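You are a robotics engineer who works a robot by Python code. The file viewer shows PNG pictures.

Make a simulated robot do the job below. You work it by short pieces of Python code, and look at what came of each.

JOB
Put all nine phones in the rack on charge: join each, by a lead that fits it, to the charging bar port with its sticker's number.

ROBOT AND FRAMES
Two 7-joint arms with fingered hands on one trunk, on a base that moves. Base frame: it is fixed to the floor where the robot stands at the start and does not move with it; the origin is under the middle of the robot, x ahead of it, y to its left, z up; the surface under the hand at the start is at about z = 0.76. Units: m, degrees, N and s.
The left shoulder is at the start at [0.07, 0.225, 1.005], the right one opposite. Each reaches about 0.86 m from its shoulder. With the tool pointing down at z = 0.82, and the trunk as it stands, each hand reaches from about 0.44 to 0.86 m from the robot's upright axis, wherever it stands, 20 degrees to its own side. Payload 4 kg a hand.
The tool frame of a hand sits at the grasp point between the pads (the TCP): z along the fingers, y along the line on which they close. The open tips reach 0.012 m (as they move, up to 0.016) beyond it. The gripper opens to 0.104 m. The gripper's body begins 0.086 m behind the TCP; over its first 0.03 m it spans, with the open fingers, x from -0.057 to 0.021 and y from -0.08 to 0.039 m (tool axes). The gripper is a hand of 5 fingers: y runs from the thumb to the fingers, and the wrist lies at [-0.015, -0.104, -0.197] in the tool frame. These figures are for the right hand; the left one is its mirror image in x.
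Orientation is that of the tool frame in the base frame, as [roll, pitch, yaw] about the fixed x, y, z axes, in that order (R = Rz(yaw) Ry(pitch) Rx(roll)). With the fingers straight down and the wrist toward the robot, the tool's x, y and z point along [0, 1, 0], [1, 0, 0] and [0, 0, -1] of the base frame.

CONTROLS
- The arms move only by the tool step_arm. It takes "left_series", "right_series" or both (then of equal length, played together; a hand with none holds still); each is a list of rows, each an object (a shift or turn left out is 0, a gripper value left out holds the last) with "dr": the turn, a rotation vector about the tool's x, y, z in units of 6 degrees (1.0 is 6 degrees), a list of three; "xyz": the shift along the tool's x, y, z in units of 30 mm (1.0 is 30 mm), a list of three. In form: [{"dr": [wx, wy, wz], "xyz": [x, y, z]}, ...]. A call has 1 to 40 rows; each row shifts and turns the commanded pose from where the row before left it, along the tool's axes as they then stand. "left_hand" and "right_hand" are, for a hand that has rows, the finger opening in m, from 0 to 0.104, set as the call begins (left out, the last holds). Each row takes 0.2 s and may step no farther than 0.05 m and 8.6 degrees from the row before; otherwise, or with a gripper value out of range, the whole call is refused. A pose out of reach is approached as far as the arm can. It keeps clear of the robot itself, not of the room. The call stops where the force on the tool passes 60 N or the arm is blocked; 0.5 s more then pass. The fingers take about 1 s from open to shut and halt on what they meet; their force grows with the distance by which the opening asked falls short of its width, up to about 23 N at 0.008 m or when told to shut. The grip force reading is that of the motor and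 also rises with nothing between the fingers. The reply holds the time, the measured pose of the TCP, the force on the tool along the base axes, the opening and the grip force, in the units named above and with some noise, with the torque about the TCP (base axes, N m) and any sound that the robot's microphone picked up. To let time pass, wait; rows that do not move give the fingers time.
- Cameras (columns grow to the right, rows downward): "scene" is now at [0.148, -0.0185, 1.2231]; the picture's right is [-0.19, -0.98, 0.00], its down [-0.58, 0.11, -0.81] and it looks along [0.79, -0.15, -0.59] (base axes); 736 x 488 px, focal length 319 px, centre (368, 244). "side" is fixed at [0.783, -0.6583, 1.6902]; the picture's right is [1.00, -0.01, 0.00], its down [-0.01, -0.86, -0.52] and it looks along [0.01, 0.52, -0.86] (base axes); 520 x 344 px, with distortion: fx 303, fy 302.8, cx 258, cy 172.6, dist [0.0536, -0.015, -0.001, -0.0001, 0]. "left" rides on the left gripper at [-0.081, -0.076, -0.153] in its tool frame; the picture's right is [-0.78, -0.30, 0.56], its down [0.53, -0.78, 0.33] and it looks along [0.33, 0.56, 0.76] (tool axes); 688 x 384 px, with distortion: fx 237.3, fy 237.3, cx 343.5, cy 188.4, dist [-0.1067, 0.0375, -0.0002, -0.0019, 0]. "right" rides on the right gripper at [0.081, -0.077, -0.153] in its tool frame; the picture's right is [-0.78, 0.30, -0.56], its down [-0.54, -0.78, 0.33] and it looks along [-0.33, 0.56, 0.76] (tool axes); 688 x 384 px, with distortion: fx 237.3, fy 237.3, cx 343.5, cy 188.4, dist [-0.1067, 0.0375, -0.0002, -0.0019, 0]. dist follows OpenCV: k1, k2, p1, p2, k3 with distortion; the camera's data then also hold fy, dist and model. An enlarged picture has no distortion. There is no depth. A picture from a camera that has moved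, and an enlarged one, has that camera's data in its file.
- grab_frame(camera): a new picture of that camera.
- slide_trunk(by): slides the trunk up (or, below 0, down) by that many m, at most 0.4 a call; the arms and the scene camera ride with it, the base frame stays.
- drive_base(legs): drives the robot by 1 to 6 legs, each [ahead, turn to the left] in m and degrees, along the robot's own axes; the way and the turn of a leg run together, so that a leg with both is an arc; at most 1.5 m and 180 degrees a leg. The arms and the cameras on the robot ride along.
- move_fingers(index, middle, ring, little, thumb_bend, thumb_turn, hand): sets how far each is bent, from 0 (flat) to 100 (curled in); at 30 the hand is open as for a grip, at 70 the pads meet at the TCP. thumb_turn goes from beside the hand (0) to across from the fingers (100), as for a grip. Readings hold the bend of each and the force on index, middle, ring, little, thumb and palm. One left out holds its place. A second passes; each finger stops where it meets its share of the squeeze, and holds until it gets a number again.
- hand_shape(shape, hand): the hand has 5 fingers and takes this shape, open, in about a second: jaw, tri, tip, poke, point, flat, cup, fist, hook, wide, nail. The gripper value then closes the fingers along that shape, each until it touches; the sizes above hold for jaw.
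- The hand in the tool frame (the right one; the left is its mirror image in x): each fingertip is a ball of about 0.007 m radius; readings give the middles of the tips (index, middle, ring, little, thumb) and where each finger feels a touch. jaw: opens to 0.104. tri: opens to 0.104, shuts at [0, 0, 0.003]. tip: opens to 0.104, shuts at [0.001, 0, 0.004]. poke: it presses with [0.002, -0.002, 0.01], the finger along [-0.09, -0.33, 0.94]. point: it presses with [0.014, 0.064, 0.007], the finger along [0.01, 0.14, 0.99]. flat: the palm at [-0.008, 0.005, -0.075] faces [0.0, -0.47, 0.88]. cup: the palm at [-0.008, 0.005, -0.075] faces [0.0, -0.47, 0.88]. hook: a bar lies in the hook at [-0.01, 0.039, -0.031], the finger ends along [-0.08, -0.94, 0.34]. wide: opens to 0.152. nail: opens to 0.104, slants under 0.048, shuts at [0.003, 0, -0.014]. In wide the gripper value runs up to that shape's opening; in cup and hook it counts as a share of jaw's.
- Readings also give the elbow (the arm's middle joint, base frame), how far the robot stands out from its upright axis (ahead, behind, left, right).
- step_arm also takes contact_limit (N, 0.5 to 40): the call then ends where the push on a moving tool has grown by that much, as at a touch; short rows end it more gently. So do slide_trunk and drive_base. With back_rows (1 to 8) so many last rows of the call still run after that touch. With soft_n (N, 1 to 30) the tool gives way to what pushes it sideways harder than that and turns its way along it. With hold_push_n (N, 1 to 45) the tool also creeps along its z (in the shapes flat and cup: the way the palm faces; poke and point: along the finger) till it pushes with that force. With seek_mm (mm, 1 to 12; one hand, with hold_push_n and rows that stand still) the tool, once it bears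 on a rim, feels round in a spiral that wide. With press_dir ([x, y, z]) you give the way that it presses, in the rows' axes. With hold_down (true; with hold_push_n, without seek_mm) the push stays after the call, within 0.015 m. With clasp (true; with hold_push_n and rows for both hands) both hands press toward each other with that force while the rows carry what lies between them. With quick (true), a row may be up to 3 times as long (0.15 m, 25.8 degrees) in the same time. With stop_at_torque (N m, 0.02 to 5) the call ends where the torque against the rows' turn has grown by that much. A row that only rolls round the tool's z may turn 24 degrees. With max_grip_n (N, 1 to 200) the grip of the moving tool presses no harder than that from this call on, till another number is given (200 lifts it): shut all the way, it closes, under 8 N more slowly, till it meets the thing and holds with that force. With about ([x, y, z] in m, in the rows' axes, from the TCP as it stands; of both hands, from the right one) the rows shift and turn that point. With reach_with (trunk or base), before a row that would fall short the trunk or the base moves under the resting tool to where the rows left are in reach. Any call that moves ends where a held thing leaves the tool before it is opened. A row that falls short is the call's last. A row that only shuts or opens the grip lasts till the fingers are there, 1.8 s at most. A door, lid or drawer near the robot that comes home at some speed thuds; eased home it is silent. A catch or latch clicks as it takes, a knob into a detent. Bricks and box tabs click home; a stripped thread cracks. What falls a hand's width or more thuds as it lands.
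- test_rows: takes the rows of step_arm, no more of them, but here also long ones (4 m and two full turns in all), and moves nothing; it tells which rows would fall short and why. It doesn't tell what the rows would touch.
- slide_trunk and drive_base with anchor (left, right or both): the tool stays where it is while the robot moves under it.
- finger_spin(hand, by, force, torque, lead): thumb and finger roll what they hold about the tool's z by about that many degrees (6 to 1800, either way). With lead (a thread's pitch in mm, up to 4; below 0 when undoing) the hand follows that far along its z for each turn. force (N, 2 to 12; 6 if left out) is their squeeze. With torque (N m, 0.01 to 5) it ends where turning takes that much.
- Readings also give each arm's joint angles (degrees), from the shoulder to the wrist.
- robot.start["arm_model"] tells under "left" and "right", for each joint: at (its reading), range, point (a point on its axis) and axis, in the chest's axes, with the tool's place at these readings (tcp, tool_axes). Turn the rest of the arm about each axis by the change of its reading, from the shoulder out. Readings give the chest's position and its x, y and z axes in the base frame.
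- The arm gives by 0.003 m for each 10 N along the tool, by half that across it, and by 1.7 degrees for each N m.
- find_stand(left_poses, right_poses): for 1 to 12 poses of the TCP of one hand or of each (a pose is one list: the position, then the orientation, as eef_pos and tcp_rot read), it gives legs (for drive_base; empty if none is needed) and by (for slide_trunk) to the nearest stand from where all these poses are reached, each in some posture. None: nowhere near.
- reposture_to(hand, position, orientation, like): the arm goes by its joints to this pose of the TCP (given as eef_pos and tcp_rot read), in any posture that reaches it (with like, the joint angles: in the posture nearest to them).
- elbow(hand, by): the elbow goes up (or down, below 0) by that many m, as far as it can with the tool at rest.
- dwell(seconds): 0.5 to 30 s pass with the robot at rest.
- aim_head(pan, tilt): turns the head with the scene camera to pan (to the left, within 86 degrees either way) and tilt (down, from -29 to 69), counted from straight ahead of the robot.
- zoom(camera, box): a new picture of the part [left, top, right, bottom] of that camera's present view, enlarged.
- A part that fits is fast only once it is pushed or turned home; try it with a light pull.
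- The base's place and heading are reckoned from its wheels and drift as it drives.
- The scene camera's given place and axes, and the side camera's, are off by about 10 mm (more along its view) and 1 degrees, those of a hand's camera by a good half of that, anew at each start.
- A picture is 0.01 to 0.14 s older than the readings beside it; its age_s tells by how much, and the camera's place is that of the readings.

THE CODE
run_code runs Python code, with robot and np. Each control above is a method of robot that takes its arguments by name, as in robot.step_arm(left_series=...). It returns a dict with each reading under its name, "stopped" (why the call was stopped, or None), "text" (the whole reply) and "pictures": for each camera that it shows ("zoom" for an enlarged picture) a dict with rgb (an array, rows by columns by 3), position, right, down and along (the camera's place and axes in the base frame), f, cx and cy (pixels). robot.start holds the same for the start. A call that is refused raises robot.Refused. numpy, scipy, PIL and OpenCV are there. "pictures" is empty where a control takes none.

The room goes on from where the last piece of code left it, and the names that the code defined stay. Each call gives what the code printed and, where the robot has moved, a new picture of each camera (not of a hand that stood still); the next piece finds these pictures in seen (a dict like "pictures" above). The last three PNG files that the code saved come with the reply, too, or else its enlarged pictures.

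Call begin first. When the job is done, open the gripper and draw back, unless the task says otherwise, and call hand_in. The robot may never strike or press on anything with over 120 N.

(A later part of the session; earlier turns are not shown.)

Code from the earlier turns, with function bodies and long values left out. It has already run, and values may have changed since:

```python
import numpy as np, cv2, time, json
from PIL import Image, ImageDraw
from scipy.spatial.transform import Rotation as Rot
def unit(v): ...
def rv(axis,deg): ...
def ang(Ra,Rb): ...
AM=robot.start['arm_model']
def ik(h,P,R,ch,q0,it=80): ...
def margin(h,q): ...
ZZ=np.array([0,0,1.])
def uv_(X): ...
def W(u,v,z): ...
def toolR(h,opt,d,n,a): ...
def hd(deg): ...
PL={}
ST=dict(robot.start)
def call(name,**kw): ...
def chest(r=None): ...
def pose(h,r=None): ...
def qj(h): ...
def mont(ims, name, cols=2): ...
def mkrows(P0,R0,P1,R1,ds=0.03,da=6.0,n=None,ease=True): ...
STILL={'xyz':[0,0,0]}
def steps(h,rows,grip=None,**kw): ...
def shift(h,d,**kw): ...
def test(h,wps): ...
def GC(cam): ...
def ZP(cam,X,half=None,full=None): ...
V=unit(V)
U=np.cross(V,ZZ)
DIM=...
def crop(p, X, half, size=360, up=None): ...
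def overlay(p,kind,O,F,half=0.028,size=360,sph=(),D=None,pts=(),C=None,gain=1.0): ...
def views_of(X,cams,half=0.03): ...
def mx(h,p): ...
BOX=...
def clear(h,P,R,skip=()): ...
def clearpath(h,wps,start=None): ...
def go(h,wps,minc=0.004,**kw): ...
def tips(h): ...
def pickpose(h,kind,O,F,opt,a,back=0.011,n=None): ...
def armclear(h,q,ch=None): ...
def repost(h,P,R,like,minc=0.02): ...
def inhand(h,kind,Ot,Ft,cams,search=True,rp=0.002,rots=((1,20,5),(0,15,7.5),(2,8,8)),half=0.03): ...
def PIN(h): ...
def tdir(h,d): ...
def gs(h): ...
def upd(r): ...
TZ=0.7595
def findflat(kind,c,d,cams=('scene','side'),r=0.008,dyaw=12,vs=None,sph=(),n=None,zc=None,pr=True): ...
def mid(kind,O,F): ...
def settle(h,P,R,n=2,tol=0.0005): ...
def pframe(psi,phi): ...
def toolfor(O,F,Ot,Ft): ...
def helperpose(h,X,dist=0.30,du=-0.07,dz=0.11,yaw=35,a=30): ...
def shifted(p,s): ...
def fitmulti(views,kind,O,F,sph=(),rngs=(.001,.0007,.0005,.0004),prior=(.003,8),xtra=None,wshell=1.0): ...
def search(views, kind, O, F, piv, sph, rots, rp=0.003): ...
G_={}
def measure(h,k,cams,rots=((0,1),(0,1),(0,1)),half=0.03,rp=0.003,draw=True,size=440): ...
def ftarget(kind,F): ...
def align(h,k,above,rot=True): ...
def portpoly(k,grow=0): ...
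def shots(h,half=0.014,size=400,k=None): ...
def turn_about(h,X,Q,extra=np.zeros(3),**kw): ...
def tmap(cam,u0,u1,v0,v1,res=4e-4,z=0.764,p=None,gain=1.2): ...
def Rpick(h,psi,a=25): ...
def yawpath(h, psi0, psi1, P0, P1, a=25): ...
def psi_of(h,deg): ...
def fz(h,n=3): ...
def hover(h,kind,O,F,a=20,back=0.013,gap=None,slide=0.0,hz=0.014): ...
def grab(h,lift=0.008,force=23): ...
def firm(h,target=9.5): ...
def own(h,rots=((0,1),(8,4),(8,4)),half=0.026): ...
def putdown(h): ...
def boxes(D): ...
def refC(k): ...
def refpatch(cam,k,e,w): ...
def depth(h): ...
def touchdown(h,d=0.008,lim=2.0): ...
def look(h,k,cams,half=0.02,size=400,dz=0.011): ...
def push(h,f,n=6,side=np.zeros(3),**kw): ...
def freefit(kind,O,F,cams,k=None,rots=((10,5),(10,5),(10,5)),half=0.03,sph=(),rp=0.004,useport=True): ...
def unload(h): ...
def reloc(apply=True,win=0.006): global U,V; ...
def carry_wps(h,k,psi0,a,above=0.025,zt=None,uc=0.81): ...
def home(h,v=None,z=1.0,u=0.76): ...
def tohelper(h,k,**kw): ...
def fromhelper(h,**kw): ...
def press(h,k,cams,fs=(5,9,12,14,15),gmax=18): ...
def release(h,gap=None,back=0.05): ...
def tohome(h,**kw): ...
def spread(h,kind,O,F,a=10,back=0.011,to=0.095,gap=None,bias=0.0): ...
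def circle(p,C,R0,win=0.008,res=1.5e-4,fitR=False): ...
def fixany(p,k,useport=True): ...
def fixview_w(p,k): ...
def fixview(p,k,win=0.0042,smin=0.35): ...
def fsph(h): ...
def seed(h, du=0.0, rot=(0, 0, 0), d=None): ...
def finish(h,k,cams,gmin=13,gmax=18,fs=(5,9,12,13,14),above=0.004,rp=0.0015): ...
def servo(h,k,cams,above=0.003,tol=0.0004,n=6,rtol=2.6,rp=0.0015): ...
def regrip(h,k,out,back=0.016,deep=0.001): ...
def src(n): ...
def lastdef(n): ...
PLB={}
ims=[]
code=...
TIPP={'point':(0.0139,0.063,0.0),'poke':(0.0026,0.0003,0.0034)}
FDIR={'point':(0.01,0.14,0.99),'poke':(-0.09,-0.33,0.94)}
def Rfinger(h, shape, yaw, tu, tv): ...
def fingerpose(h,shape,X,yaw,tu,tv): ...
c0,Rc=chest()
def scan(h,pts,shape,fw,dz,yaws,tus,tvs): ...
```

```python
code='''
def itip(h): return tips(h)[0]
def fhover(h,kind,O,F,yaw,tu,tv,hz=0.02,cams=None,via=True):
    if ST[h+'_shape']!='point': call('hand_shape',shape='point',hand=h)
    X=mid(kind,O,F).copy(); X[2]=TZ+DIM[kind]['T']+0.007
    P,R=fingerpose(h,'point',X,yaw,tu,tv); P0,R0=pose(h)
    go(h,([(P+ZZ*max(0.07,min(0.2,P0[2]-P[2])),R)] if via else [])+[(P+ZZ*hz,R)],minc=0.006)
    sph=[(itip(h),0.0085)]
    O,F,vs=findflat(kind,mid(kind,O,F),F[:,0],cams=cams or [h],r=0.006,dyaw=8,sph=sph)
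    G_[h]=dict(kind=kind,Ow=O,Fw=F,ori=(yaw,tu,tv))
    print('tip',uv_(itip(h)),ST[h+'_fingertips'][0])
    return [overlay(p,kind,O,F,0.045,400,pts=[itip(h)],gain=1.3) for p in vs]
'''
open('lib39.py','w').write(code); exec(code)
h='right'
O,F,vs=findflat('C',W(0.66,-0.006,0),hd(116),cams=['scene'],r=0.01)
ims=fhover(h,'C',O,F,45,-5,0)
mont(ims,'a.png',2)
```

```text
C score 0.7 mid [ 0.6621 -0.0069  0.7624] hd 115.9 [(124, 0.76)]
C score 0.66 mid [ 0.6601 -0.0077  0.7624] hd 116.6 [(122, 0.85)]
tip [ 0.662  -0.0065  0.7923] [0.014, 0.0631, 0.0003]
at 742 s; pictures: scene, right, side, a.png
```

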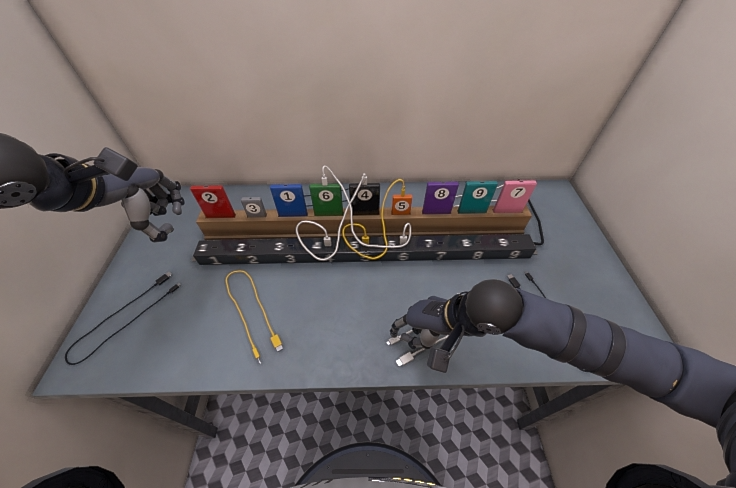

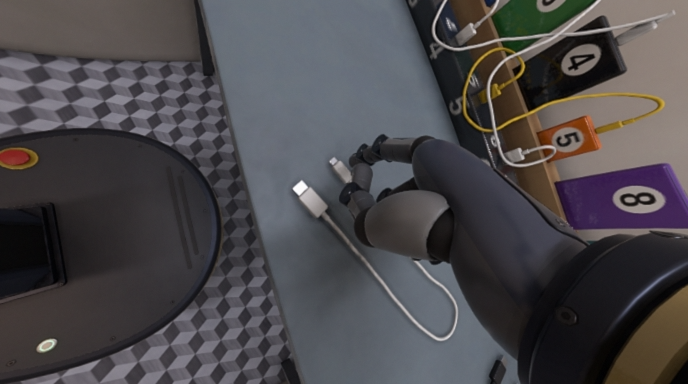

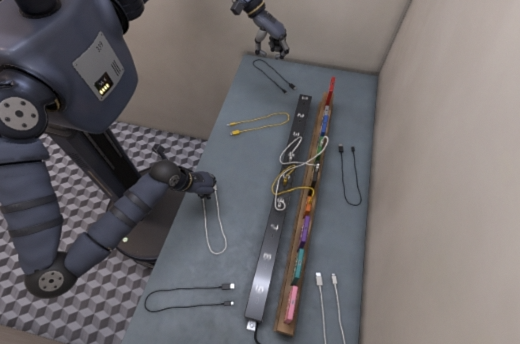

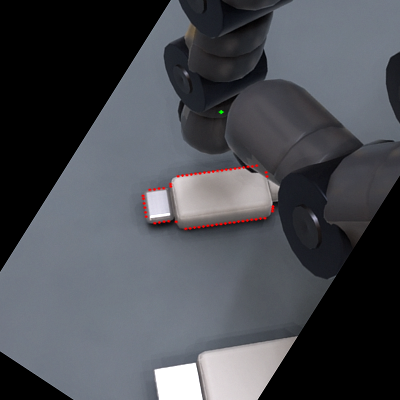

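```python
code='''
def ftouch(h,adj=np.zeros(3)):
    g=G_[h]; kind=g['kind']; X=mid(kind,g['Ow'],g['Fw'])+adj; X[2]=TZ+DIM[kind]['T']+0.007
    P,R=fingerpose(h,'point',X,*g['ori']); settle(h,P+ZZ*0.007,R)
    r=call('step_arm',contact_limit=1.5,**{h+'_series':mkrows(P+ZZ*0.007,R,P-ZZ*0.004,R,0.001,ease=False)})
    print('ftouch',bool(r['stopped']),'tip',uv_(itip(h)),'expect z',round(X[2],4),r[h+'_finger forces'])
    return [crop(p,X,0.03,400)['rgb'] for p in views_of(X,[h,'scene'],0.035)]
def fdrag(h,d,f=2.5,ori=None,ds=0.008):
    g=G_[h]; P0,R0=pose(h); X0=P0+R0@mx(h,TIPP['point']); ori=ori or g['ori']; P,R=fingerpose(h,'point',X0+d,*ori); g['ori']=ori
    c=clearpath(h,[(P,R)]); t=test(h,[(P,R)])
    if c[0]<0.006 or not t.startswith('every row'): print(c,t); raise RuntimeError('path')
    rows=[STILL]*2; n=max(2,int(np.ceil(max(np.linalg.norm(d)/ds,ang(R0,R)/1.5)))); w=Rot.from_matrix(R0.T@R).as_rotvec(); Pa,Ra=P0,R0
    for i in range(1,n+1):
        Rb=R0@Rot.from_rotvec(w*i/n).as_matrix(); Pb=X0+d*i/n-Rb@mx(h,TIPP['point']); rows+=mkrows(Pa,Ra,Pb,Rb,n=1); Pa,Ra=Pb,Rb
    r=steps(h,rows,hold_push_n=f,press_dir=tdir(h,-ZZ))
    X=itip(h); print('fdrag tip',uv_(X),r[h+'_finger forces'],np.round(uv_(r[h+'_force']),1) if h+'_force' in r else '')
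    if r['stopped']: raise RuntimeError('stopped')
    return [crop(p,X,0.035,300)['rgb'] for p in views_of(X,[h],0.04)]
'''
open('lib39.py','a').write(code); exec(code)
ims=ftouch(h); mont(ims,'a.png',2); print([k for k in ST if 'force' in k])
```

```text
ftouch True tip [ 0.6587 -0.0084  0.7742] expect z 0.7724 [1.2, 0.0, 0.1, 0.0, 0.1, 0.0]
['left_ft_force', 'left_grip_force', 'left_finger forces', 'right_ft_force', 'right_grip_force', 'right_finger forces']
at 746 s; pictures: scene, right, side, a.png
```

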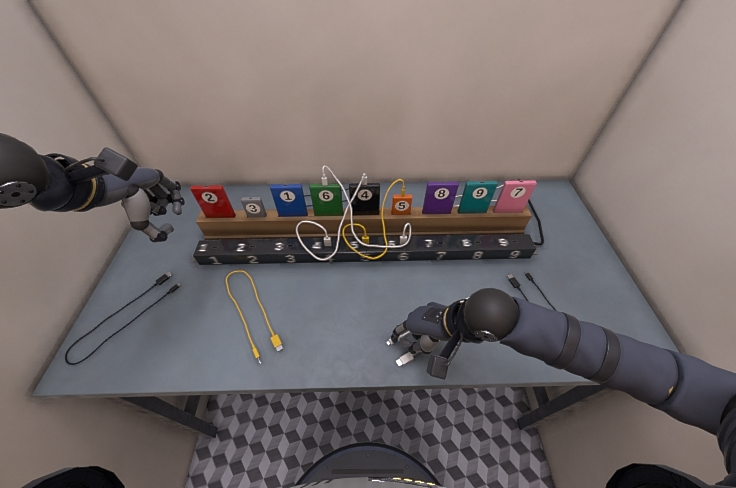

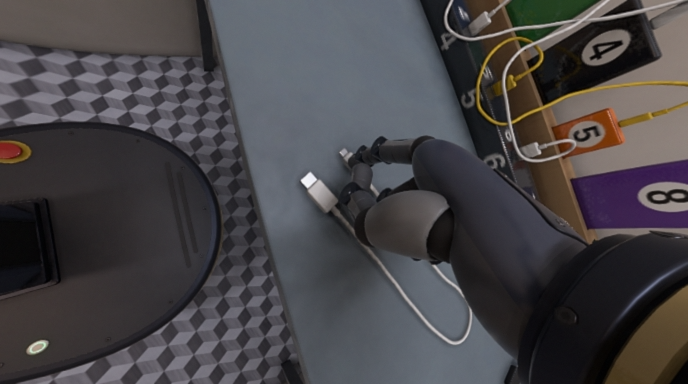

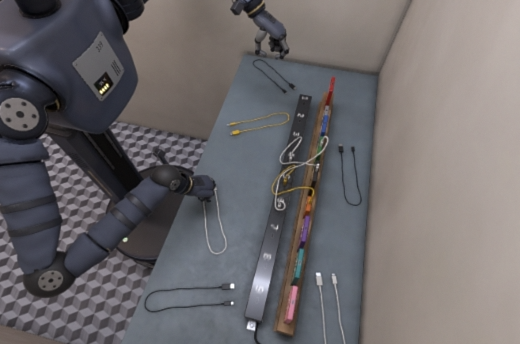

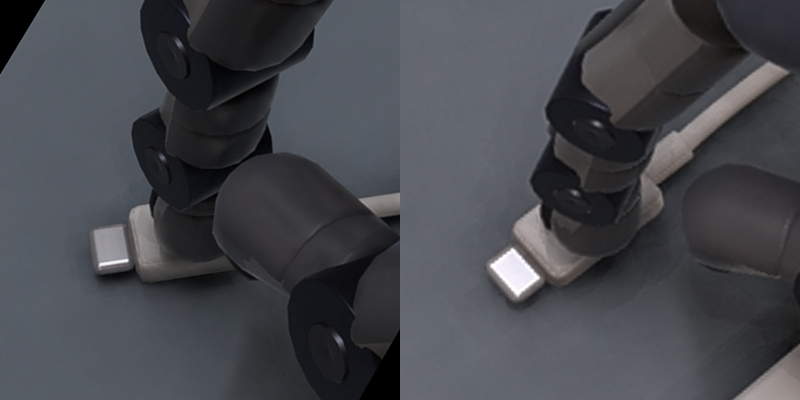

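```python
ims=fdrag(h,U*0.02,ds=0.005); ims+=fdrag(h,U*0.035); mont(ims,'a.png',2); print(uv_(ST['right_ft_force']))
```

```text
fdrag tip [ 0.6801 -0.0087  0.7726] [0.6, 0.0, 0.1, 0.0, 0.0, 0.1] 
fdrag tip [ 0.7141 -0.0105  0.7672] [0.0, 0.1, 0.1, 0.0, 0.1, 0.0] 
[ 1.6743 -0.5067  0.1   ]
at 749 s; pictures: scene, right, side, a.png
```

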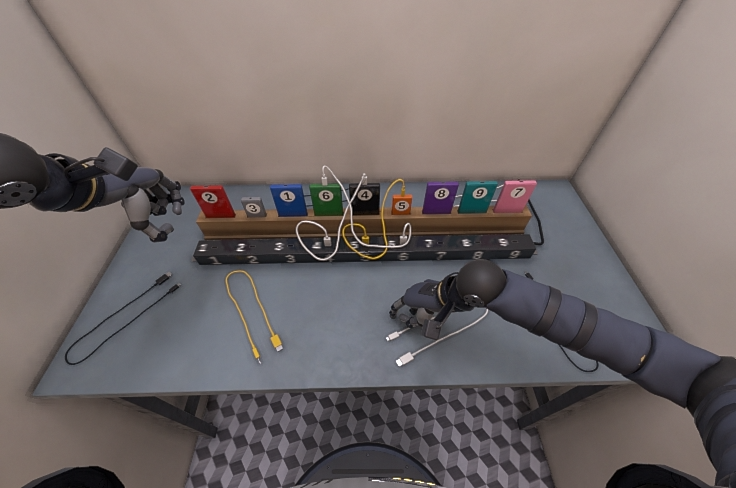

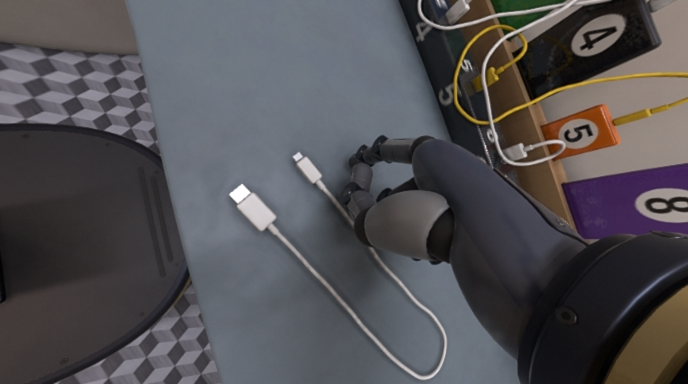

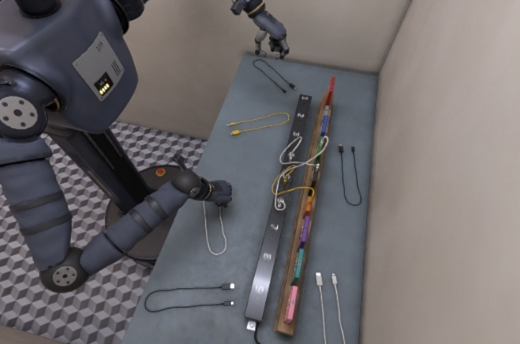

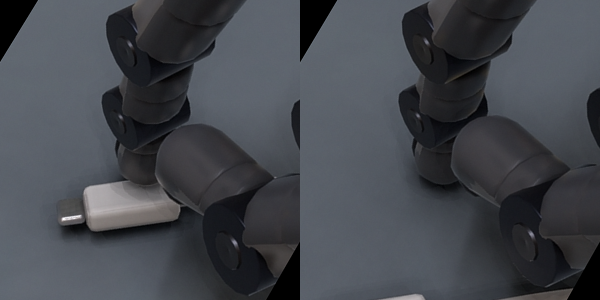

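```python
shift('right',ZZ*0.06)
code='''
def pickpose(h,kind,O,F,opt,a,back=0.011,n=None,roll=0):
    d=unit(F[:,0]*np.array([1,1,0])); R=toolR(h,opt,d,ZZ,a); g=O-F[:,0]*back; g[2]=TZ+0.007
    if roll: R=rv(unit(np.cross(ZZ,R[:,1])),roll)@R; g[2]+=0.014*np.sin(np.radians(roll))
    return g-R@PIN(h),R
def hover(h,kind,O,F,a=20,back=0.013,gap=None,slide=0.0,hz=0.014,roll=0,opt='B',via=True):
    D=DIM[kind]; gap=gap or D['W']+0.010
    if ST[h+'_shape']!='nail': call('hand_shape',shape='nail',hand=h)
    steps(h,[STILL]*3,grip=gap)
    P,R=pickpose(h,kind,O,F,opt,a,back-slide,roll=roll); P0,R0=pose(h)
    go(h,([(P+ZZ*max(0.07,min(0.12,P0[2]-P[2])),R)] if via else [])+[(P+ZZ*hz,R)],minc=0.002)
    O,F,vs=findflat(kind,mid(kind,O,F),F[:,0],cams=[h],r=0.004,dyaw=8,sph=fsph(h))
    G_[h]=dict(kind=kind,Ow=O,Fw=F,a=a,back=back,slide=slide,roll=roll,opt=opt)
    return [overlay(vs[0],kind,O,F,0.035,400,pts=tips(h)[[0,4]])]
def grab(h,lift=0.008,target=9.5):
    g=G_[h]; kind=g['kind']; O,F=g['Ow'],g['Fw']; roll=g.get('roll',0)
    P,R=pickpose(h,kind,O,F,g.get('opt','B'),g['a'],g['back']-g['slide'],roll=roll); settle(h,P+ZZ*0.008,R)
    a={h+'_series':mkrows(P+ZZ*0.008,R,P-ZZ*0.006,R,0.002,ease=False)}; r=call('step_arm',contact_limit=2.5,**a)
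    zt=tips(h)[[0,4],2]; print('touch',bool(r['stopped']),'tip z',zt,r[h+'_finger forces'],'F',r[h+'_ft_force'])
    if zt.mean()>0.7715+0.017*np.sin(np.radians(roll)) or max(r[h+'_finger forces'][1:4])>0.6: print('LANDED HIGH'); return [crop(ZP(h,O,0.035),O,0.035,400)['rgb']]
    if g['slide']:
        shift(h,ZZ*0.0007); shift(h,-F[:,0]*g['slide'],ds=0.004); gs(h)
    ims=[crop(ZP(h,O,0.035),O,0.035,400)['rgb']]
    r=steps(h,[STILL]*7,grip=0.0,max_grip_n=5,hold_push_n=3,press_dir=tdir(h,-ZZ)); gs(h)
    P0,R0=pose(h); g.update(Ot=R0.T@(O-P0),Ft=R0.T@F,off=np.zeros(3)); g['Ot'][1]=np.array(ST[h+'_fingertips'])[[0,4],1].mean()
    shift(h,ZZ*lift,ds=0.004); gs(h)
    return ims+firm(h,target)
'''
open('lib40.py','w').write(code); exec(code)
call('hand_shape',shape='nail',hand='right')
c0,Rc=chest()
for nm,h,opt in [('wC','right','B'),('bM','right','B'),('bM','left','A')]:
    kind,O,F=PLB[nm]
    for roll in (6,9,12):
        out=[]
        for a in (-20,-10,0,10):
            P,R=pickpose(h,kind,O,F,opt,a,0.013,roll=roll); o=[a,clear(h,P,R)]
            for fw in (0.12,0.2):
                ch=(c0+U*fw-ZZ*0.0,Rc); q,e=ik(h,P,R,ch,qj(h)); o.append((fw,round(e,3),armclear(h,q,ch)[0][:2],round(margin(h,q))))
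            print(nm,h,roll,o)
```

```text
wC right 6 [-20, (-0.0226, 'cam', 'ph8'), (0.12, np.float64(0.0), (-0.0226, 'cam'), 47), (0.2, np.float64(0.0), (-0.0227, 'cam'), 55)]
wC right 6 [-10, (-0.0145, 'cam', 'ph8'), (0.12, np.float64(0.0), (-0.0145, 'cam'), 48), (0.2, np.float64(0.0), (-0.0145, 'cam'), 59)]
wC right 6 [0, (-0.0046, 'cam', 'ph8'), (0.12, np.float64(0.0), (-0.0046, 'cam'), 43), (0.2, np.float64(0.0), (-0.0047, 'cam'), 61)]
wC right 6 [10, (0.0048, 'wrist', 'ph7'), (0.12, np.float64(0.0), (0.0048, 'wrist'), 34), (0.2, np.float64(0.0), (0.0005, 'forearm0.8'), 61)]
wC right 9 [-20, (-0.0166, 'cam', 'ph8'), (0.12, np.float64(0.0), (-0.0166, 'cam'), 46), (0.2, np.float64(0.0), (-0.0166, 'cam'), 53)]
wC right 9 [-10, (-0.0074, 'cam', 'ph8'), (0.12, np.float64(0.0), (-0.0075, 'cam'), 46), (0.2, np.float64(0.0), (-0.0075, 'cam'), 56)]
wC right 9 [0, (0.0042, 'cam', 'ph8'), (0.12, np.float64(0.0), (0.0042, 'cam'), 39), (0.2, np.float64(0.0), (0.0042, 'cam'), 59)]
wC right 9 [10, (0.0096, 'pip_m', 'table'), (0.12, np.float64(0.0), (0.0096, 'pip_m'), 29), (0.2, np.float64(0.0), (0.0049, 'forearm0.8'), 60)]
wC right 12 [-20, (-0.0104, 'cam', 'ph8'), (0.12, np.float64(0.0), (-0.0105, 'cam'), 44), (0.2, np.float64(0.0), (-0.0104, 'cam'), 50)]
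wC right 12 [-10, (-0.0002, 'cam', 'ph8'), (0.12, np.float64(0.0), (-0.0002, 'cam'), 42), (0.2, np.float64(0.0), (-0.0003, 'cam'), 53)]
wC right 12 [0, (0.0111, 'pip_m', 'table'), (0.12, np.float64(0.0), (0.0112, 'pip_m'), 35), (0.2, np.float64(0.0), (0.0111, 'pip_m'), 56)]
wC right 12 [10, (0.0086, 'pip_m', 'table'), (0.12, np.float64(0.0), (0.0086, 'pip_m'), 23), (0.2, np.float64(0.0), (0.0086, 'pip_m'), 58)]
bM right 6 [-20, (-0.001, 'cam', 'ph2'), (0.12, np.float64(0.111), (-0.0486, 'wrist'), 0), (0.2, np.float64(0.072), (-0.051, 'forearm0.8'), 0)]
bM right 6 [-10, (0.0028, 'wrist', 'ph1'), (0.12, np.float64(0.096), (-0.06, 'wrist'), 0), (0.2, np.float64(0.054), (-0.0504, 'forearm0.8'), 0)]
bM right 6 [0, (-0.0008, 'wrist', 'cords64'), (0.12, np.float64(0.084), (-0.0683, 'wrist'), 0), (0.2, np.float64(0.037), (-0.0531, 'forearm0.8'), 0)]
bM right 6 [10, (-0.0197, 'wrist', 'cords64'), (0.12, np.float64(0.073), (-0.0751, 'wrist'), 0), (0.2, np.float64(0.023), (-0.0595, 'forearm0.8'), 0)]
bM right 9 [-20, (0.0052, 'cam', 'ph2'), (0.12, np.float64(0.115), (-0.0499, 'wrist'), 0), (0.2, np.float64(0.076), (-0.0456, 'forearm0.8'), 0)]
bM right 9 [-10, (0.013, 'wrist', 'ph1'), (0.12, np.float64(0.101), (-0.0593, 'wrist'), 0), (0.2, np.float64(0.058), (-0.0451, 'forearm0.8'), 0)]
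bM right 9 [0, (0.0061, 'wrist', 'cords64'), (0.12, np.float64(0.089), (-0.0628, 'wrist'), 0), (0.2, np.float64(0.042), (-0.0478, 'forearm0.8'), 0)]
bM right 9 [10, (-0.0102, 'wrist', 'cords64'), (0.12, np.float64(0.078), (-0.0696, 'wrist'), 0), (0.2, np.float64(0.028), (-0.0542, 'forearm0.8'), 0)]
bM right 12 [-20, (0.011, 'pip_i', 'table'), (0.12, np.float64(0.12), (-0.0514, 'wrist'), 0), (0.2, np.float64(0.08), (-0.0406, 'forearm0.8'), 0)]
bM right 12 [-10, (0.0121, 'pip_i', 'table'), (0.12, np.float64(0.106), (-0.0541, 'wrist'), 0), (0.2, np.float64(0.063), (-0.0401, 'forearm0.8'), 0)]
bM right 12 [0, (0.0111, 'pip_m', 'table'), (0.12, np.float64(0.094), (-0.0577, 'wrist'), 0), (0.2, np.float64(0.047), (-0.0429, 'forearm0.8'), 0)]
bM right 12 [10, (-0.0003, 'wrist', 'cords64'), (0.12, np.float64(0.084), (-0.0645, 'wrist'), 0), (0.2, np.float64(0.034), (-0.0493, 'forearm0.8'), 0)]
bM left 6 [-20, (0.0072, 'wrist', 'ph2'), (0.12, np.float64(0.0), (0.0072, 'wrist'), 49), (0.2, np.float64(0.0), (0.0072, 'wrist'), 48)]
bM left 6 [-10, (0.0033, 'wrist', 'ph1'), (0.12, np.float64(0.0), (0.0032, 'wrist'), 50), (0.2, np.float64(0.0), (0.0032, 'wrist'), 48)]
bM left 6 [0, (0.0023, 'wrist', 'ph1'), (0.12, np.float64(0.0), (0.0022, 'wrist'), 47), (0.2, np.float64(0.0), (0.0022, 'wrist'), 47)]
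bM left 6 [10, (0.0017, 'wrist', 'cords64'), (0.12, np.float64(0.0), (0.0016, 'wrist'), 43), (0.2, np.float64(0.0), (0.0016, 'wrist'), 46)]
bM left 9 [-20, (0.0066, 'pip_m', 'table'), (0.12, np.float64(0.0), (0.0066, 'pip_m'), 47), (0.2, np.float64(0.0), (0.0066, 'pip_m'), 47)]
bM left 9 [-10, (0.0096, 'pip_m', 'table'), (0.12, np.float64(0.0), (0.0096, 'pip_m'), 47), (0.2, np.float64(0.0), (0.0096, 'pip_m'), 48)]
bM left 9 [0, (0.0121, 'pip_m', 'table'), (0.12, np.float64(0.0), (0.0122, 'pip_m'), 46), (0.2, np.float64(0.0), (0.0122, 'pip_m'), 47)]
bM left 9 [10, (0.0083, 'wrist', 'cords64'), (0.12, np.float64(0.0), (0.0082, 'wrist'), 41), (0.2, np.float64(0.0), (0.0081, 'wrist'), 46)]
bM left 12 [-20, (0.0056, 'pip_m', 'table'), (0.12, np.float64(0.0), (0.0056, 'pip_m'), 44), (0.2, np.float64(0.0), (0.0056, 'pip_m'), 47)]
bM left 12 [-10, (0.0086, 'pip_m', 'table'), (0.12, np.float64(0.0), (0.0086, 'pip_m'), 43), (0.2, np.float64(0.0), (0.0086, 'pip_m'), 48)]
bM left 12 [0, (0.0111, 'pip_m', 'table'), (0.12, np.float64(0.0), (0.0112, 'pip_m'), 41), (0.2, np.float64(0.0), (0.0111, 'pip_m'), 47)]
bM left 12 [10, (0.0121, 'pip_i', 'table'), (0.12, np.float64(0.0), (0.0121, 'pip_i'), 37), (0.2, np.float64(0.0), (0.0121, 'pip_i'), 46)]
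at 751 s; pictures: scene, right, side
```

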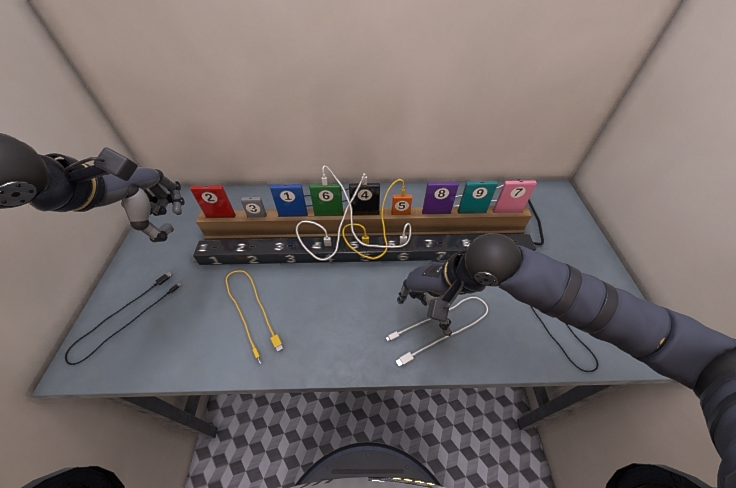

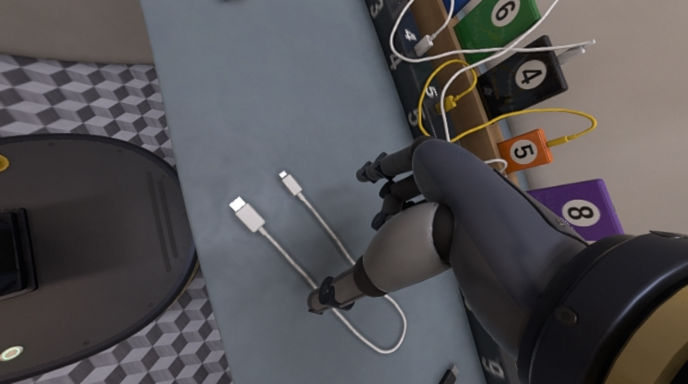

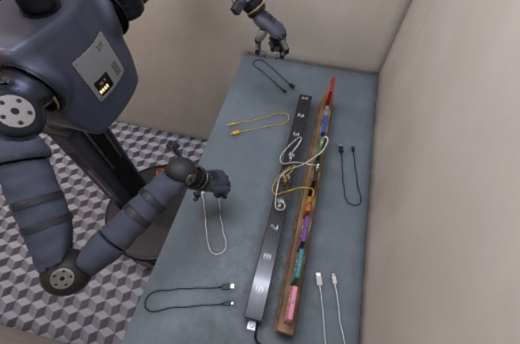

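```python
h='right'
O,F,vs=findflat('C',W(0.668,-0.008,0),hd(114),cams=['scene'],r=0.01)
ims=hover(h,'C',O,F,a=5,back=0.012,roll=10)
ims+=grab(h,target=7)
mont(ims,'a.png',3)
```

```text
C score 0.69 mid [ 0.6709 -0.0064  0.7624] hd 114.8 [(124, 0.59)]
C score 0.66 mid [ 0.6679 -0.0074  0.7624] hd 115.0 [(106, 0.96)]
touch True tip z [0.7671 0.7745] [1.9, 0.1, 0.0, 0.1, 0.1, 0.0] F [0.1, 0.4, 1.8]
gap 0.0075 motor 4.9 ff [5.6, 0.1, 0.0, 0.1, 6.4] tips [0.0042, 0.0099, -0.0139] [0.003, -0.0124, -0.0145] touch ([0.0, 0.004, -0.0083], [0.0007, -0.0082, -0.0078]) F [-0.6, -0.7, 2.7] z 0.7554
gap 0.0071 motor 4.8 ff [4.2, 0.1, 0.0, 0.0, 4.7] tips [0.0044, 0.0099, -0.0128] [0.003, -0.0124, -0.0145] touch ([0.0002, 0.004, -0.0085], [0.0, -0.0087, -0.0081]) F [-0.2, -0.2, -0.2] z 0.7622
max_grip 7.3 gap 0.0064 motor 7.4 ff [6.0, 0.1, 0.0, 0.0, 6.3] tips [0.0044, 0.0099, -0.0128] [0.003, -0.0124, -0.0145] touch ([-0.0002, 0.0035, -0.0075], [0.0, -0.0084, -0.0076]) F [-0.3, -0.4, -0.3] z 0.762
own [(91, 0.98)] pinch [-13.7  -2.6   9. ] tilt a 9.8 skew -3.2 roll 2.4
at 763 s; pictures: scene, right, side, a.png
```

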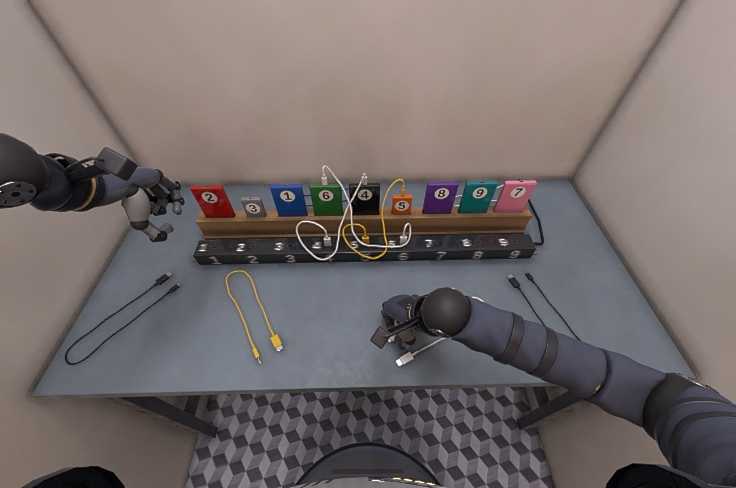

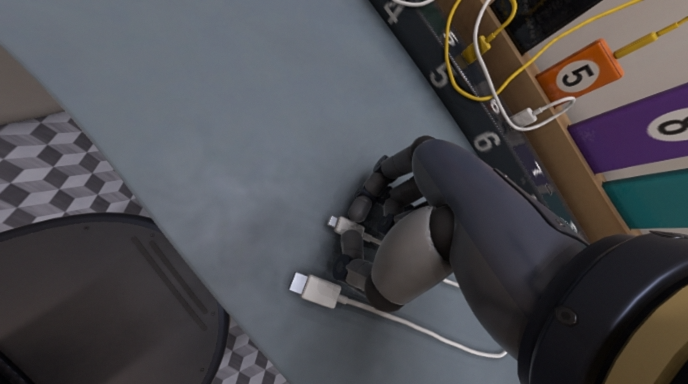

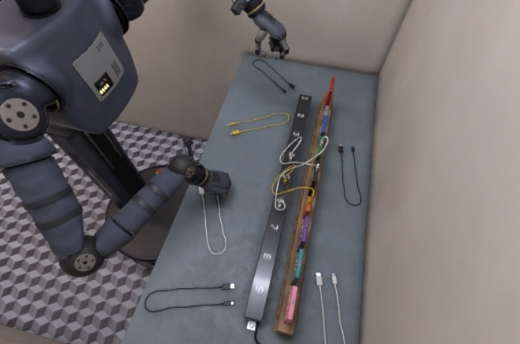

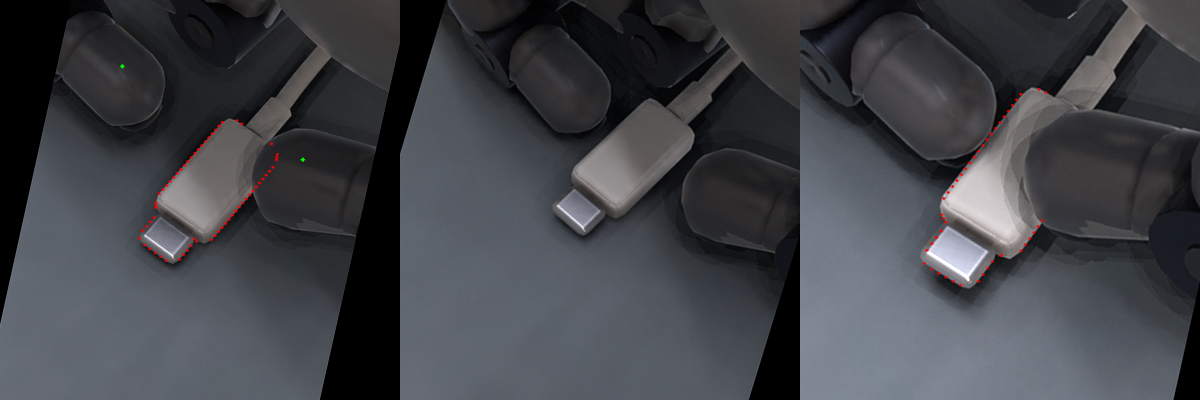

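```python
shift(h,U*0.02,ds=0.01)
ims=putdown(h); PL['w1C']=('C',G_[h]['Ow'],G_[h]['Fw'])
shift(h,ZZ*0.05)
P,R=W(1.0,-0.33,1.03),rv(V,-10)@Rpick(h,90,10)
print(test(h,[(W(0.8,-0.2,1.0),R),(P,R)]))
go(h,[(W(0.8,-0.2,1.0),R),(P,R)])
p=GC('right'); print(uv_(p['position']))
Image.fromarray(tmap('right',0.98,1.24,-0.6,-0.1,res=5e-4,p=p)).save('a.png')
```

```text
C score 0.71 mid [ 0.6838 -0.0114  0.7624] hd 117.9 [(103, 0.81)]
every row is in reach
right fingertips at the last pose, as now bent (base frame): [[0.907, -0.566, 1.047], [0.875, -0.575, 1.074], [0.868, -0.591, 1.078], [0.863, -0.603, 1.083], [0.87, -0.557, 1.042]]
[ 0.8959 -0.273   1.1714]
at 774 s; pictures: scene, right, side, a.png
```

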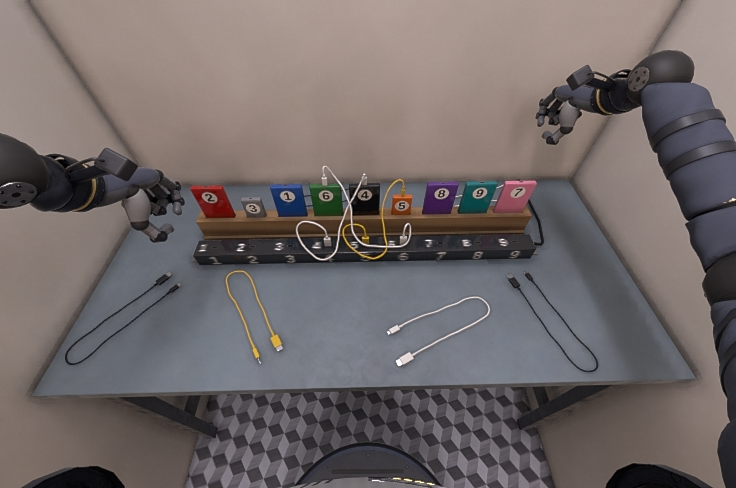

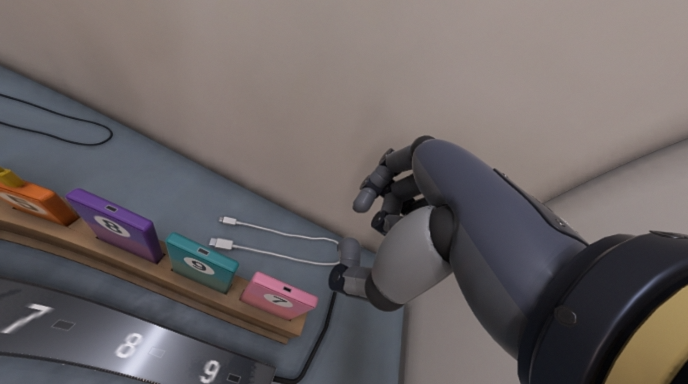

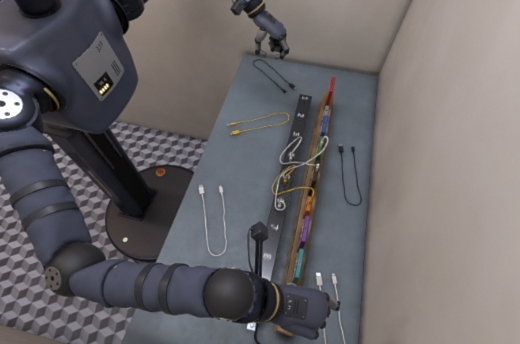

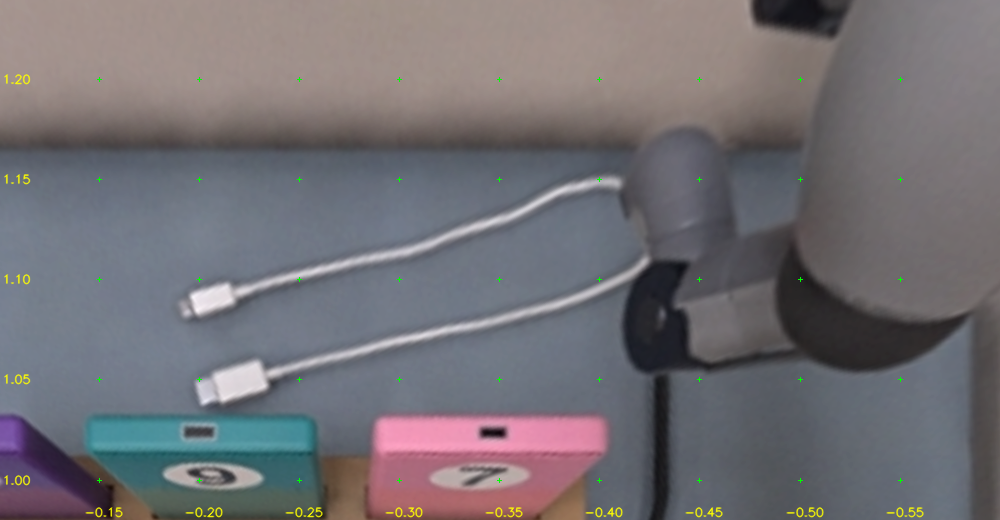

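```python
go('right',[home('right',v=-0.25,z=1.05,u=0.74)])
go('left',[home('left',v=0.36,z=1.05,u=0.74)])
print(reloc(apply=False))
r=call('drive_base',legs=[[0.14,0]],contact_limit=10); print(r['stopped'], uv_(ST['chest position']), ST['chest axes'])
print(reloc(apply=False))
Image.fromarray(tmap('side',0.58,1.22,-0.6,0.72,res=1.3e-3)).save('b.png')
```

```text
reloc n 12 shift mm [ 0.12 -0.1   0.  ] deg 0.004 rms mm 0.08
None
None [0.4214 0.0511 1.2035] [[0.9662, -0.2579, -0.0004], [0.2579, 0.9662, 0.0], [0.0004, -0.0001, 1.0]]
reloc n 12 shift mm [1.14 0.73 0.  ] deg -0.02 rms mm 0.17
None
at 781 s; pictures: scene, right, left, side, b.png
```

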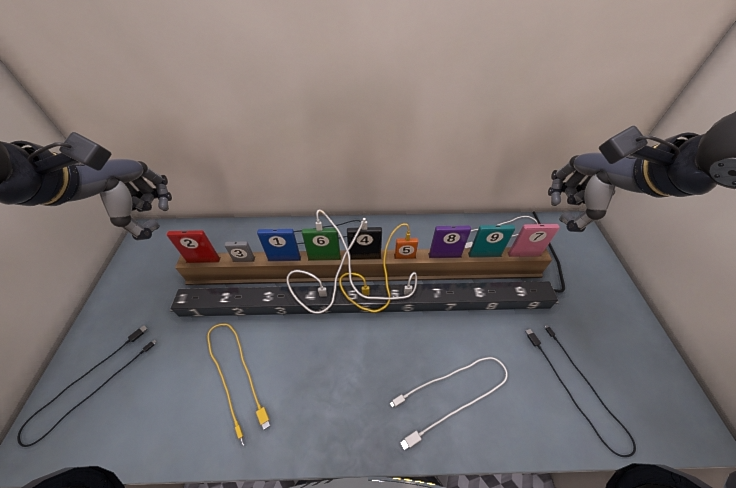

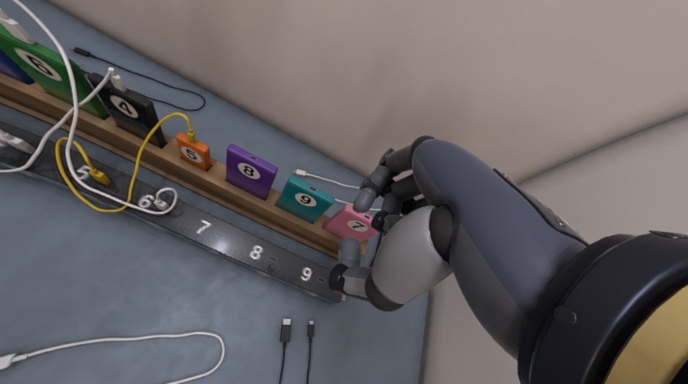

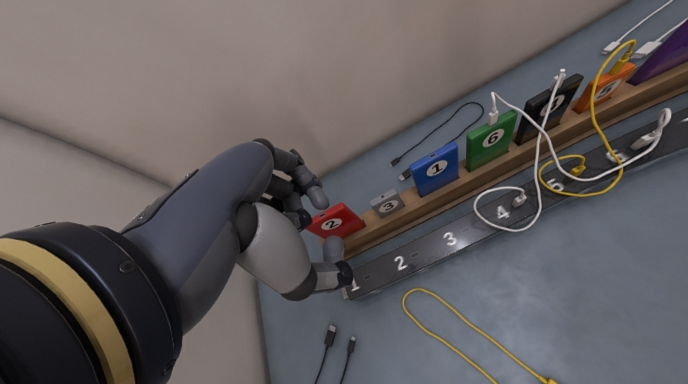

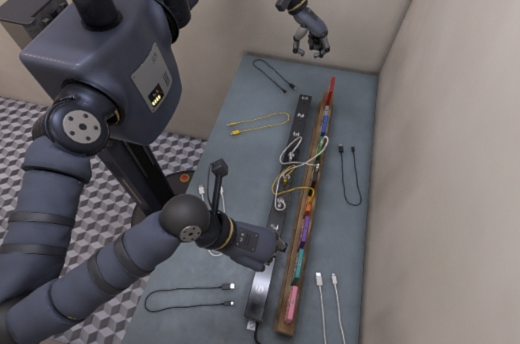

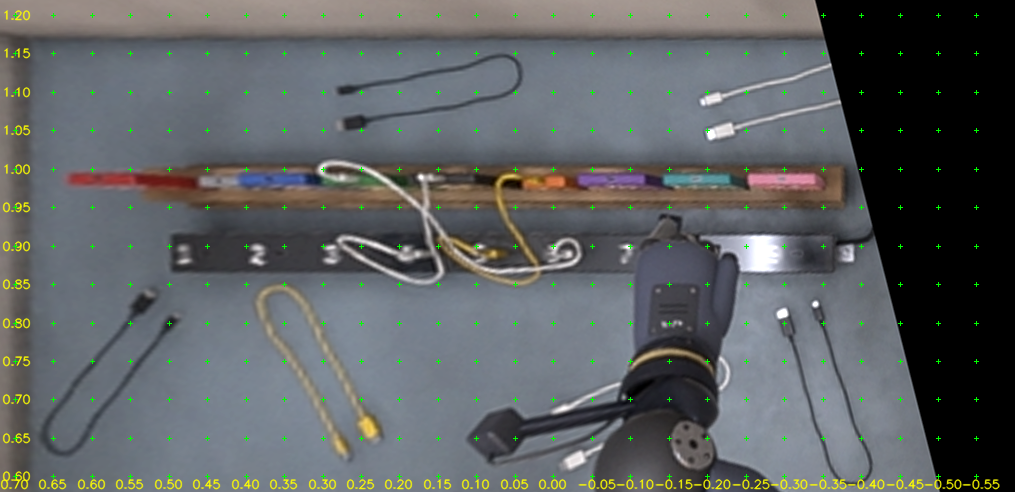

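```python
ims=[crop(ZP('scene',W(1.1,-0.42,0.765),0.08),W(1.1,-0.42,0.765),0.09,500)['rgb']]
mont(ims,'a.png',1)
c0,Rc=chest()
for h,pts in [('left',[W(1.081,0.268,0.7695),W(1.112,0.268,0.7695)]),('right',[W(1.071,-0.212,0.7695),W(1.112,-0.212,0.7695)])]:
    o=scan(h,pts,'point',0,0,(-60,-45,-30,-15,0,15,30,45,60),(-25,-20,-15,-10,0),(-15,0,15))
    print(h,len(o)); [print('  ',x) for x in o[:8]]
```

```text
left 27
   (0.0275, -15, -25, 0, 29, ('cam', 'cords64'), [74.0, 21.0, -93.0, 31.0, 97.0, -68.0, -6.0])
   (0.0267, 15, -25, 0, 40, ('dip_r', 'rack'), [75.0, 20.0, -95.0, 43.0, 78.0, -74.0, 42.0])
   (0.0254, -45, -10, 15, 42, ('kn_l', 'wallB'), [75.0, 27.0, -96.0, 44.0, 91.0, -59.0, -27.0])
   (0.0253, -30, -20, 0, 25, ('thenar', 'rack'), [72.0, 22.0, -92.0, 27.0, 105.0, -65.0, -29.0])
   (0.025, 0, -25, -15, 36, ('thenar', 'rack'), [72.0, 27.0, -92.0, 38.0, 102.0, -64.0, 7.0])
   (0.0242, 15, -25, -15, 41, ('dip_l', 'rack'), [73.0, 26.0, -92.0, 43.0, 92.0, -67.0, 32.0])
   (0.0212, -60, 0, 15, 45, ('cam', 'ph1'), [74.0, 29.0, -95.0, 47.0, 94.0, -53.0, -45.0])
   (0.0206, -15, -25, -15, 15, ('thenar', 'rack'), [71.0, 20.0, -90.0, 17.0, 114.0, -69.0, -24.0])
right 23
   (0.0219, 30, -20, -15, 28, ('thenar', 'ph9'), [65.0, 17.0, -56.0, 30.0, 55.0, -76.0, -23.0])
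   (0.0215, 15, -25, 0, 16, ('thenar', 'ph9'), [68.0, 15.0, -51.0, 18.0, 61.0, -76.0, -19.0])
   (0.0204, 45, -10, -15, 35, ('thenar', 'ph9'), [62.0, 23.0, -54.0, 37.0, 60.0, -72.0, -39.0])
   (0.0199, 15, -25, -15, 28, ('thenar', 'ph9'), [65.0, 16.0, -57.0, 32.0, 48.0, -80.0, -3.0])
   (0.0181, 60, 0, -15, 38, ('thenar', 'rack'), [61.0, 25.0, -53.0, 40.0, 65.0, -67.0, -57.0])
   (0.0172, 45, -15, -15, 14, ('kn_l', 'wallB'), [69.0, 14.0, -55.0, 16.0, 62.0, -72.0, -49.0])
   (0.0169, -15, -25, 0, 25, ('dip_r', 'rack'), [62.0, 17.0, -54.0, 40.0, 44.0, -85.0, 30.0])
   (0.0167, -15, -25, -15, 19, ('dip_m', 'rack'), [63.0, 12.0, -61.0, 39.0, 33.0, -88.0, 36.0])
at 781 s; pictures: a.png
```

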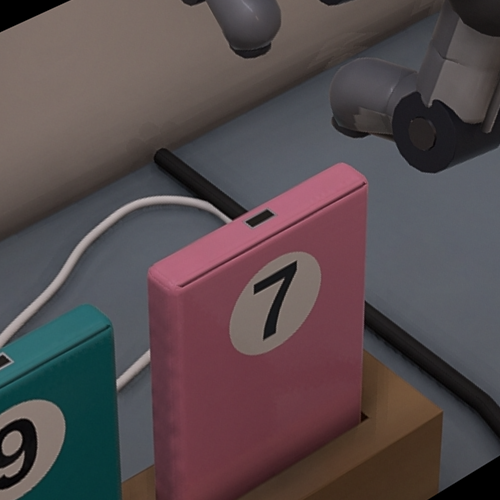

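```python
code='''
def golim(h,wps,lim=6,ds=0.012,da=4,minc=0.004):
    c=clearpath(h,wps); t=test(h,wps)
    if c[0]<minc or not t.startswith('every row'): print('NOT MOVED',c,t[:500]); raise RuntimeError('path')
    P0,R0=pose(h); rows=[]
    for P,R in wps: rows+=mkrows(P0,R0,np.array(P),R,ds,da); P0,R0=np.array(P),R
    r=steps(h,rows,contact_limit=lim)
    print('armclear',armclear(h,qj(h)),'elbow',uv_(ST[h+'_elbow']))
    if r['stopped']: raise RuntimeError('stopped')
'''
open('lib41.py','w').write(code); exec(code)
h='right'; ori=(30,-20,-15)
call('hand_shape',shape='point',hand=h); print(ST[h+'_fingertips'])
X=W(1.072,-0.214,0.7695)
go(h,[fingerpose(h,'point',W(0.98,-0.214,1.02),*ori),fingerpose(h,'point',X+ZZ*0.21+U*0.01,*ori)])
print(armclear(h,qj(h)),np.round(qj(h)))
go(h,[fingerpose(h,'point',X+ZZ*0.11+U*0.005,*ori)],ds=0.015)
print(armclear(h,qj(h)),np.round(qj(h)),uv_(ST[h+'_elbow']))
```

```text
[[0.0138, 0.0687, -0.0034], [-0.0104, -0.0079, -0.0516], [-0.0247, -0.0104, -0.0585], [-0.0385, -0.011, -0.0605], [0.019, 0.034, -0.0278]]
((0.057, 'kn_l', 'wallB'), array([ 1.0424, -0.2516,  1.013 ])) [ 82.  32. -65.  59.  70. -98.  -9.]
((0.0634, 'kn_l', 'wallB'), array([ 1.0359, -0.2515,  0.9155])) [ 73.  34. -68.  60.  69. -88.  -8.] [ 0.7587 -0.3461  1.1232]
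at 788 s; pictures: scene, right, side
```

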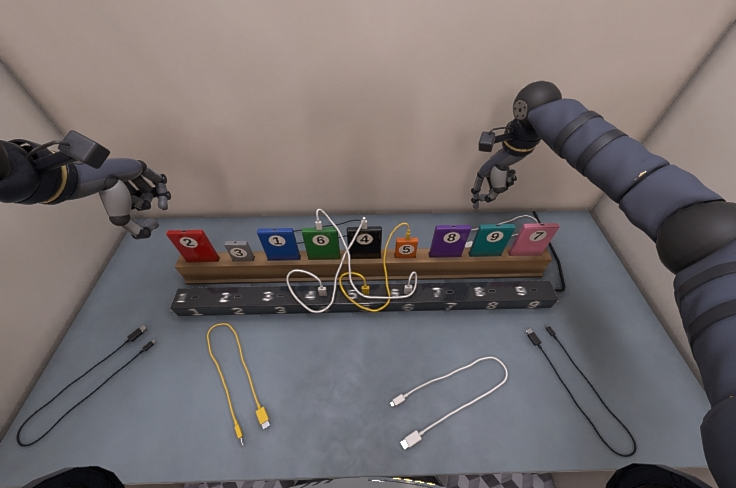

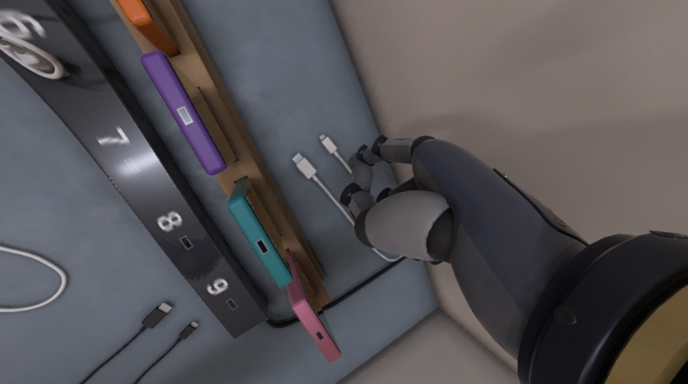

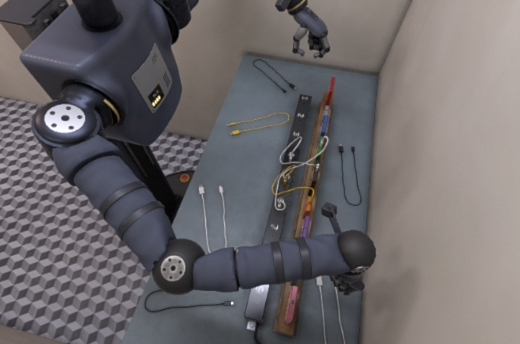

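```python
OA,FA,vs=findflat('A',mid(*PLB['wA']),PLB['wA'][2][:,0],cams=[h],r=0.008); ims=[overlay(vs[0],'A',OA,FA,0.05,350)]
OC,FC,vs=findflat('C',mid(*PLB['wC']),PLB['wC'][2][:,0],cams=[h],r=0.008); ims+=[overlay(vs[0],'C',OC,FC,0.05,350)]
m=mid('C',OC,FC); X=m-U*0.021; X[2]=0.7695
golim(h,[fingerpose(h,'point',X+ZZ*0.02,*ori)])
ims+=[crop(ZP(h,X,0.05),X,0.05,350)['rgb']]
P,R=pose(h); r=call('step_arm',contact_limit=1.5,right_series=mkrows(P,R,P-ZZ*0.026,R,0.002,ease=False)); print(r['stopped'],uv_(itip(h)),r[h+'_finger forces'],armclear(h,qj(h)))
ims+=[crop(ZP(h,X,0.05),X,0.05,350)['rgb']]
mont(ims,'a.png',4)
```

```text
A score 0.66 mid [ 1.0496 -0.22    0.7635] hd 107.1 [(243, 0.71)]
C score 0.7 mid [ 1.0915 -0.2058  0.7624] hd 110.1 [(124, 0.81)]
armclear ((0.0215, 'thenar', 'ph9'), array([ 1.0306, -0.244 ,  0.8255])) elbow [ 0.754  -0.3337  1.0911]
stopped in row 14 (right hand): the force on the tool changed by as much as was asked; the commanded pose now lies on the row's line, as far along as the tool got [ 1.072  -0.2056  0.7675] [0.8, 0.1, 0.1, 0.0, 0.0, 0.0] ((0.0224, 'thenar', 'ph9'), array([ 1.0317, -0.2438,  0.8022]))
at 796 s; pictures: scene, right, side, a.png
```

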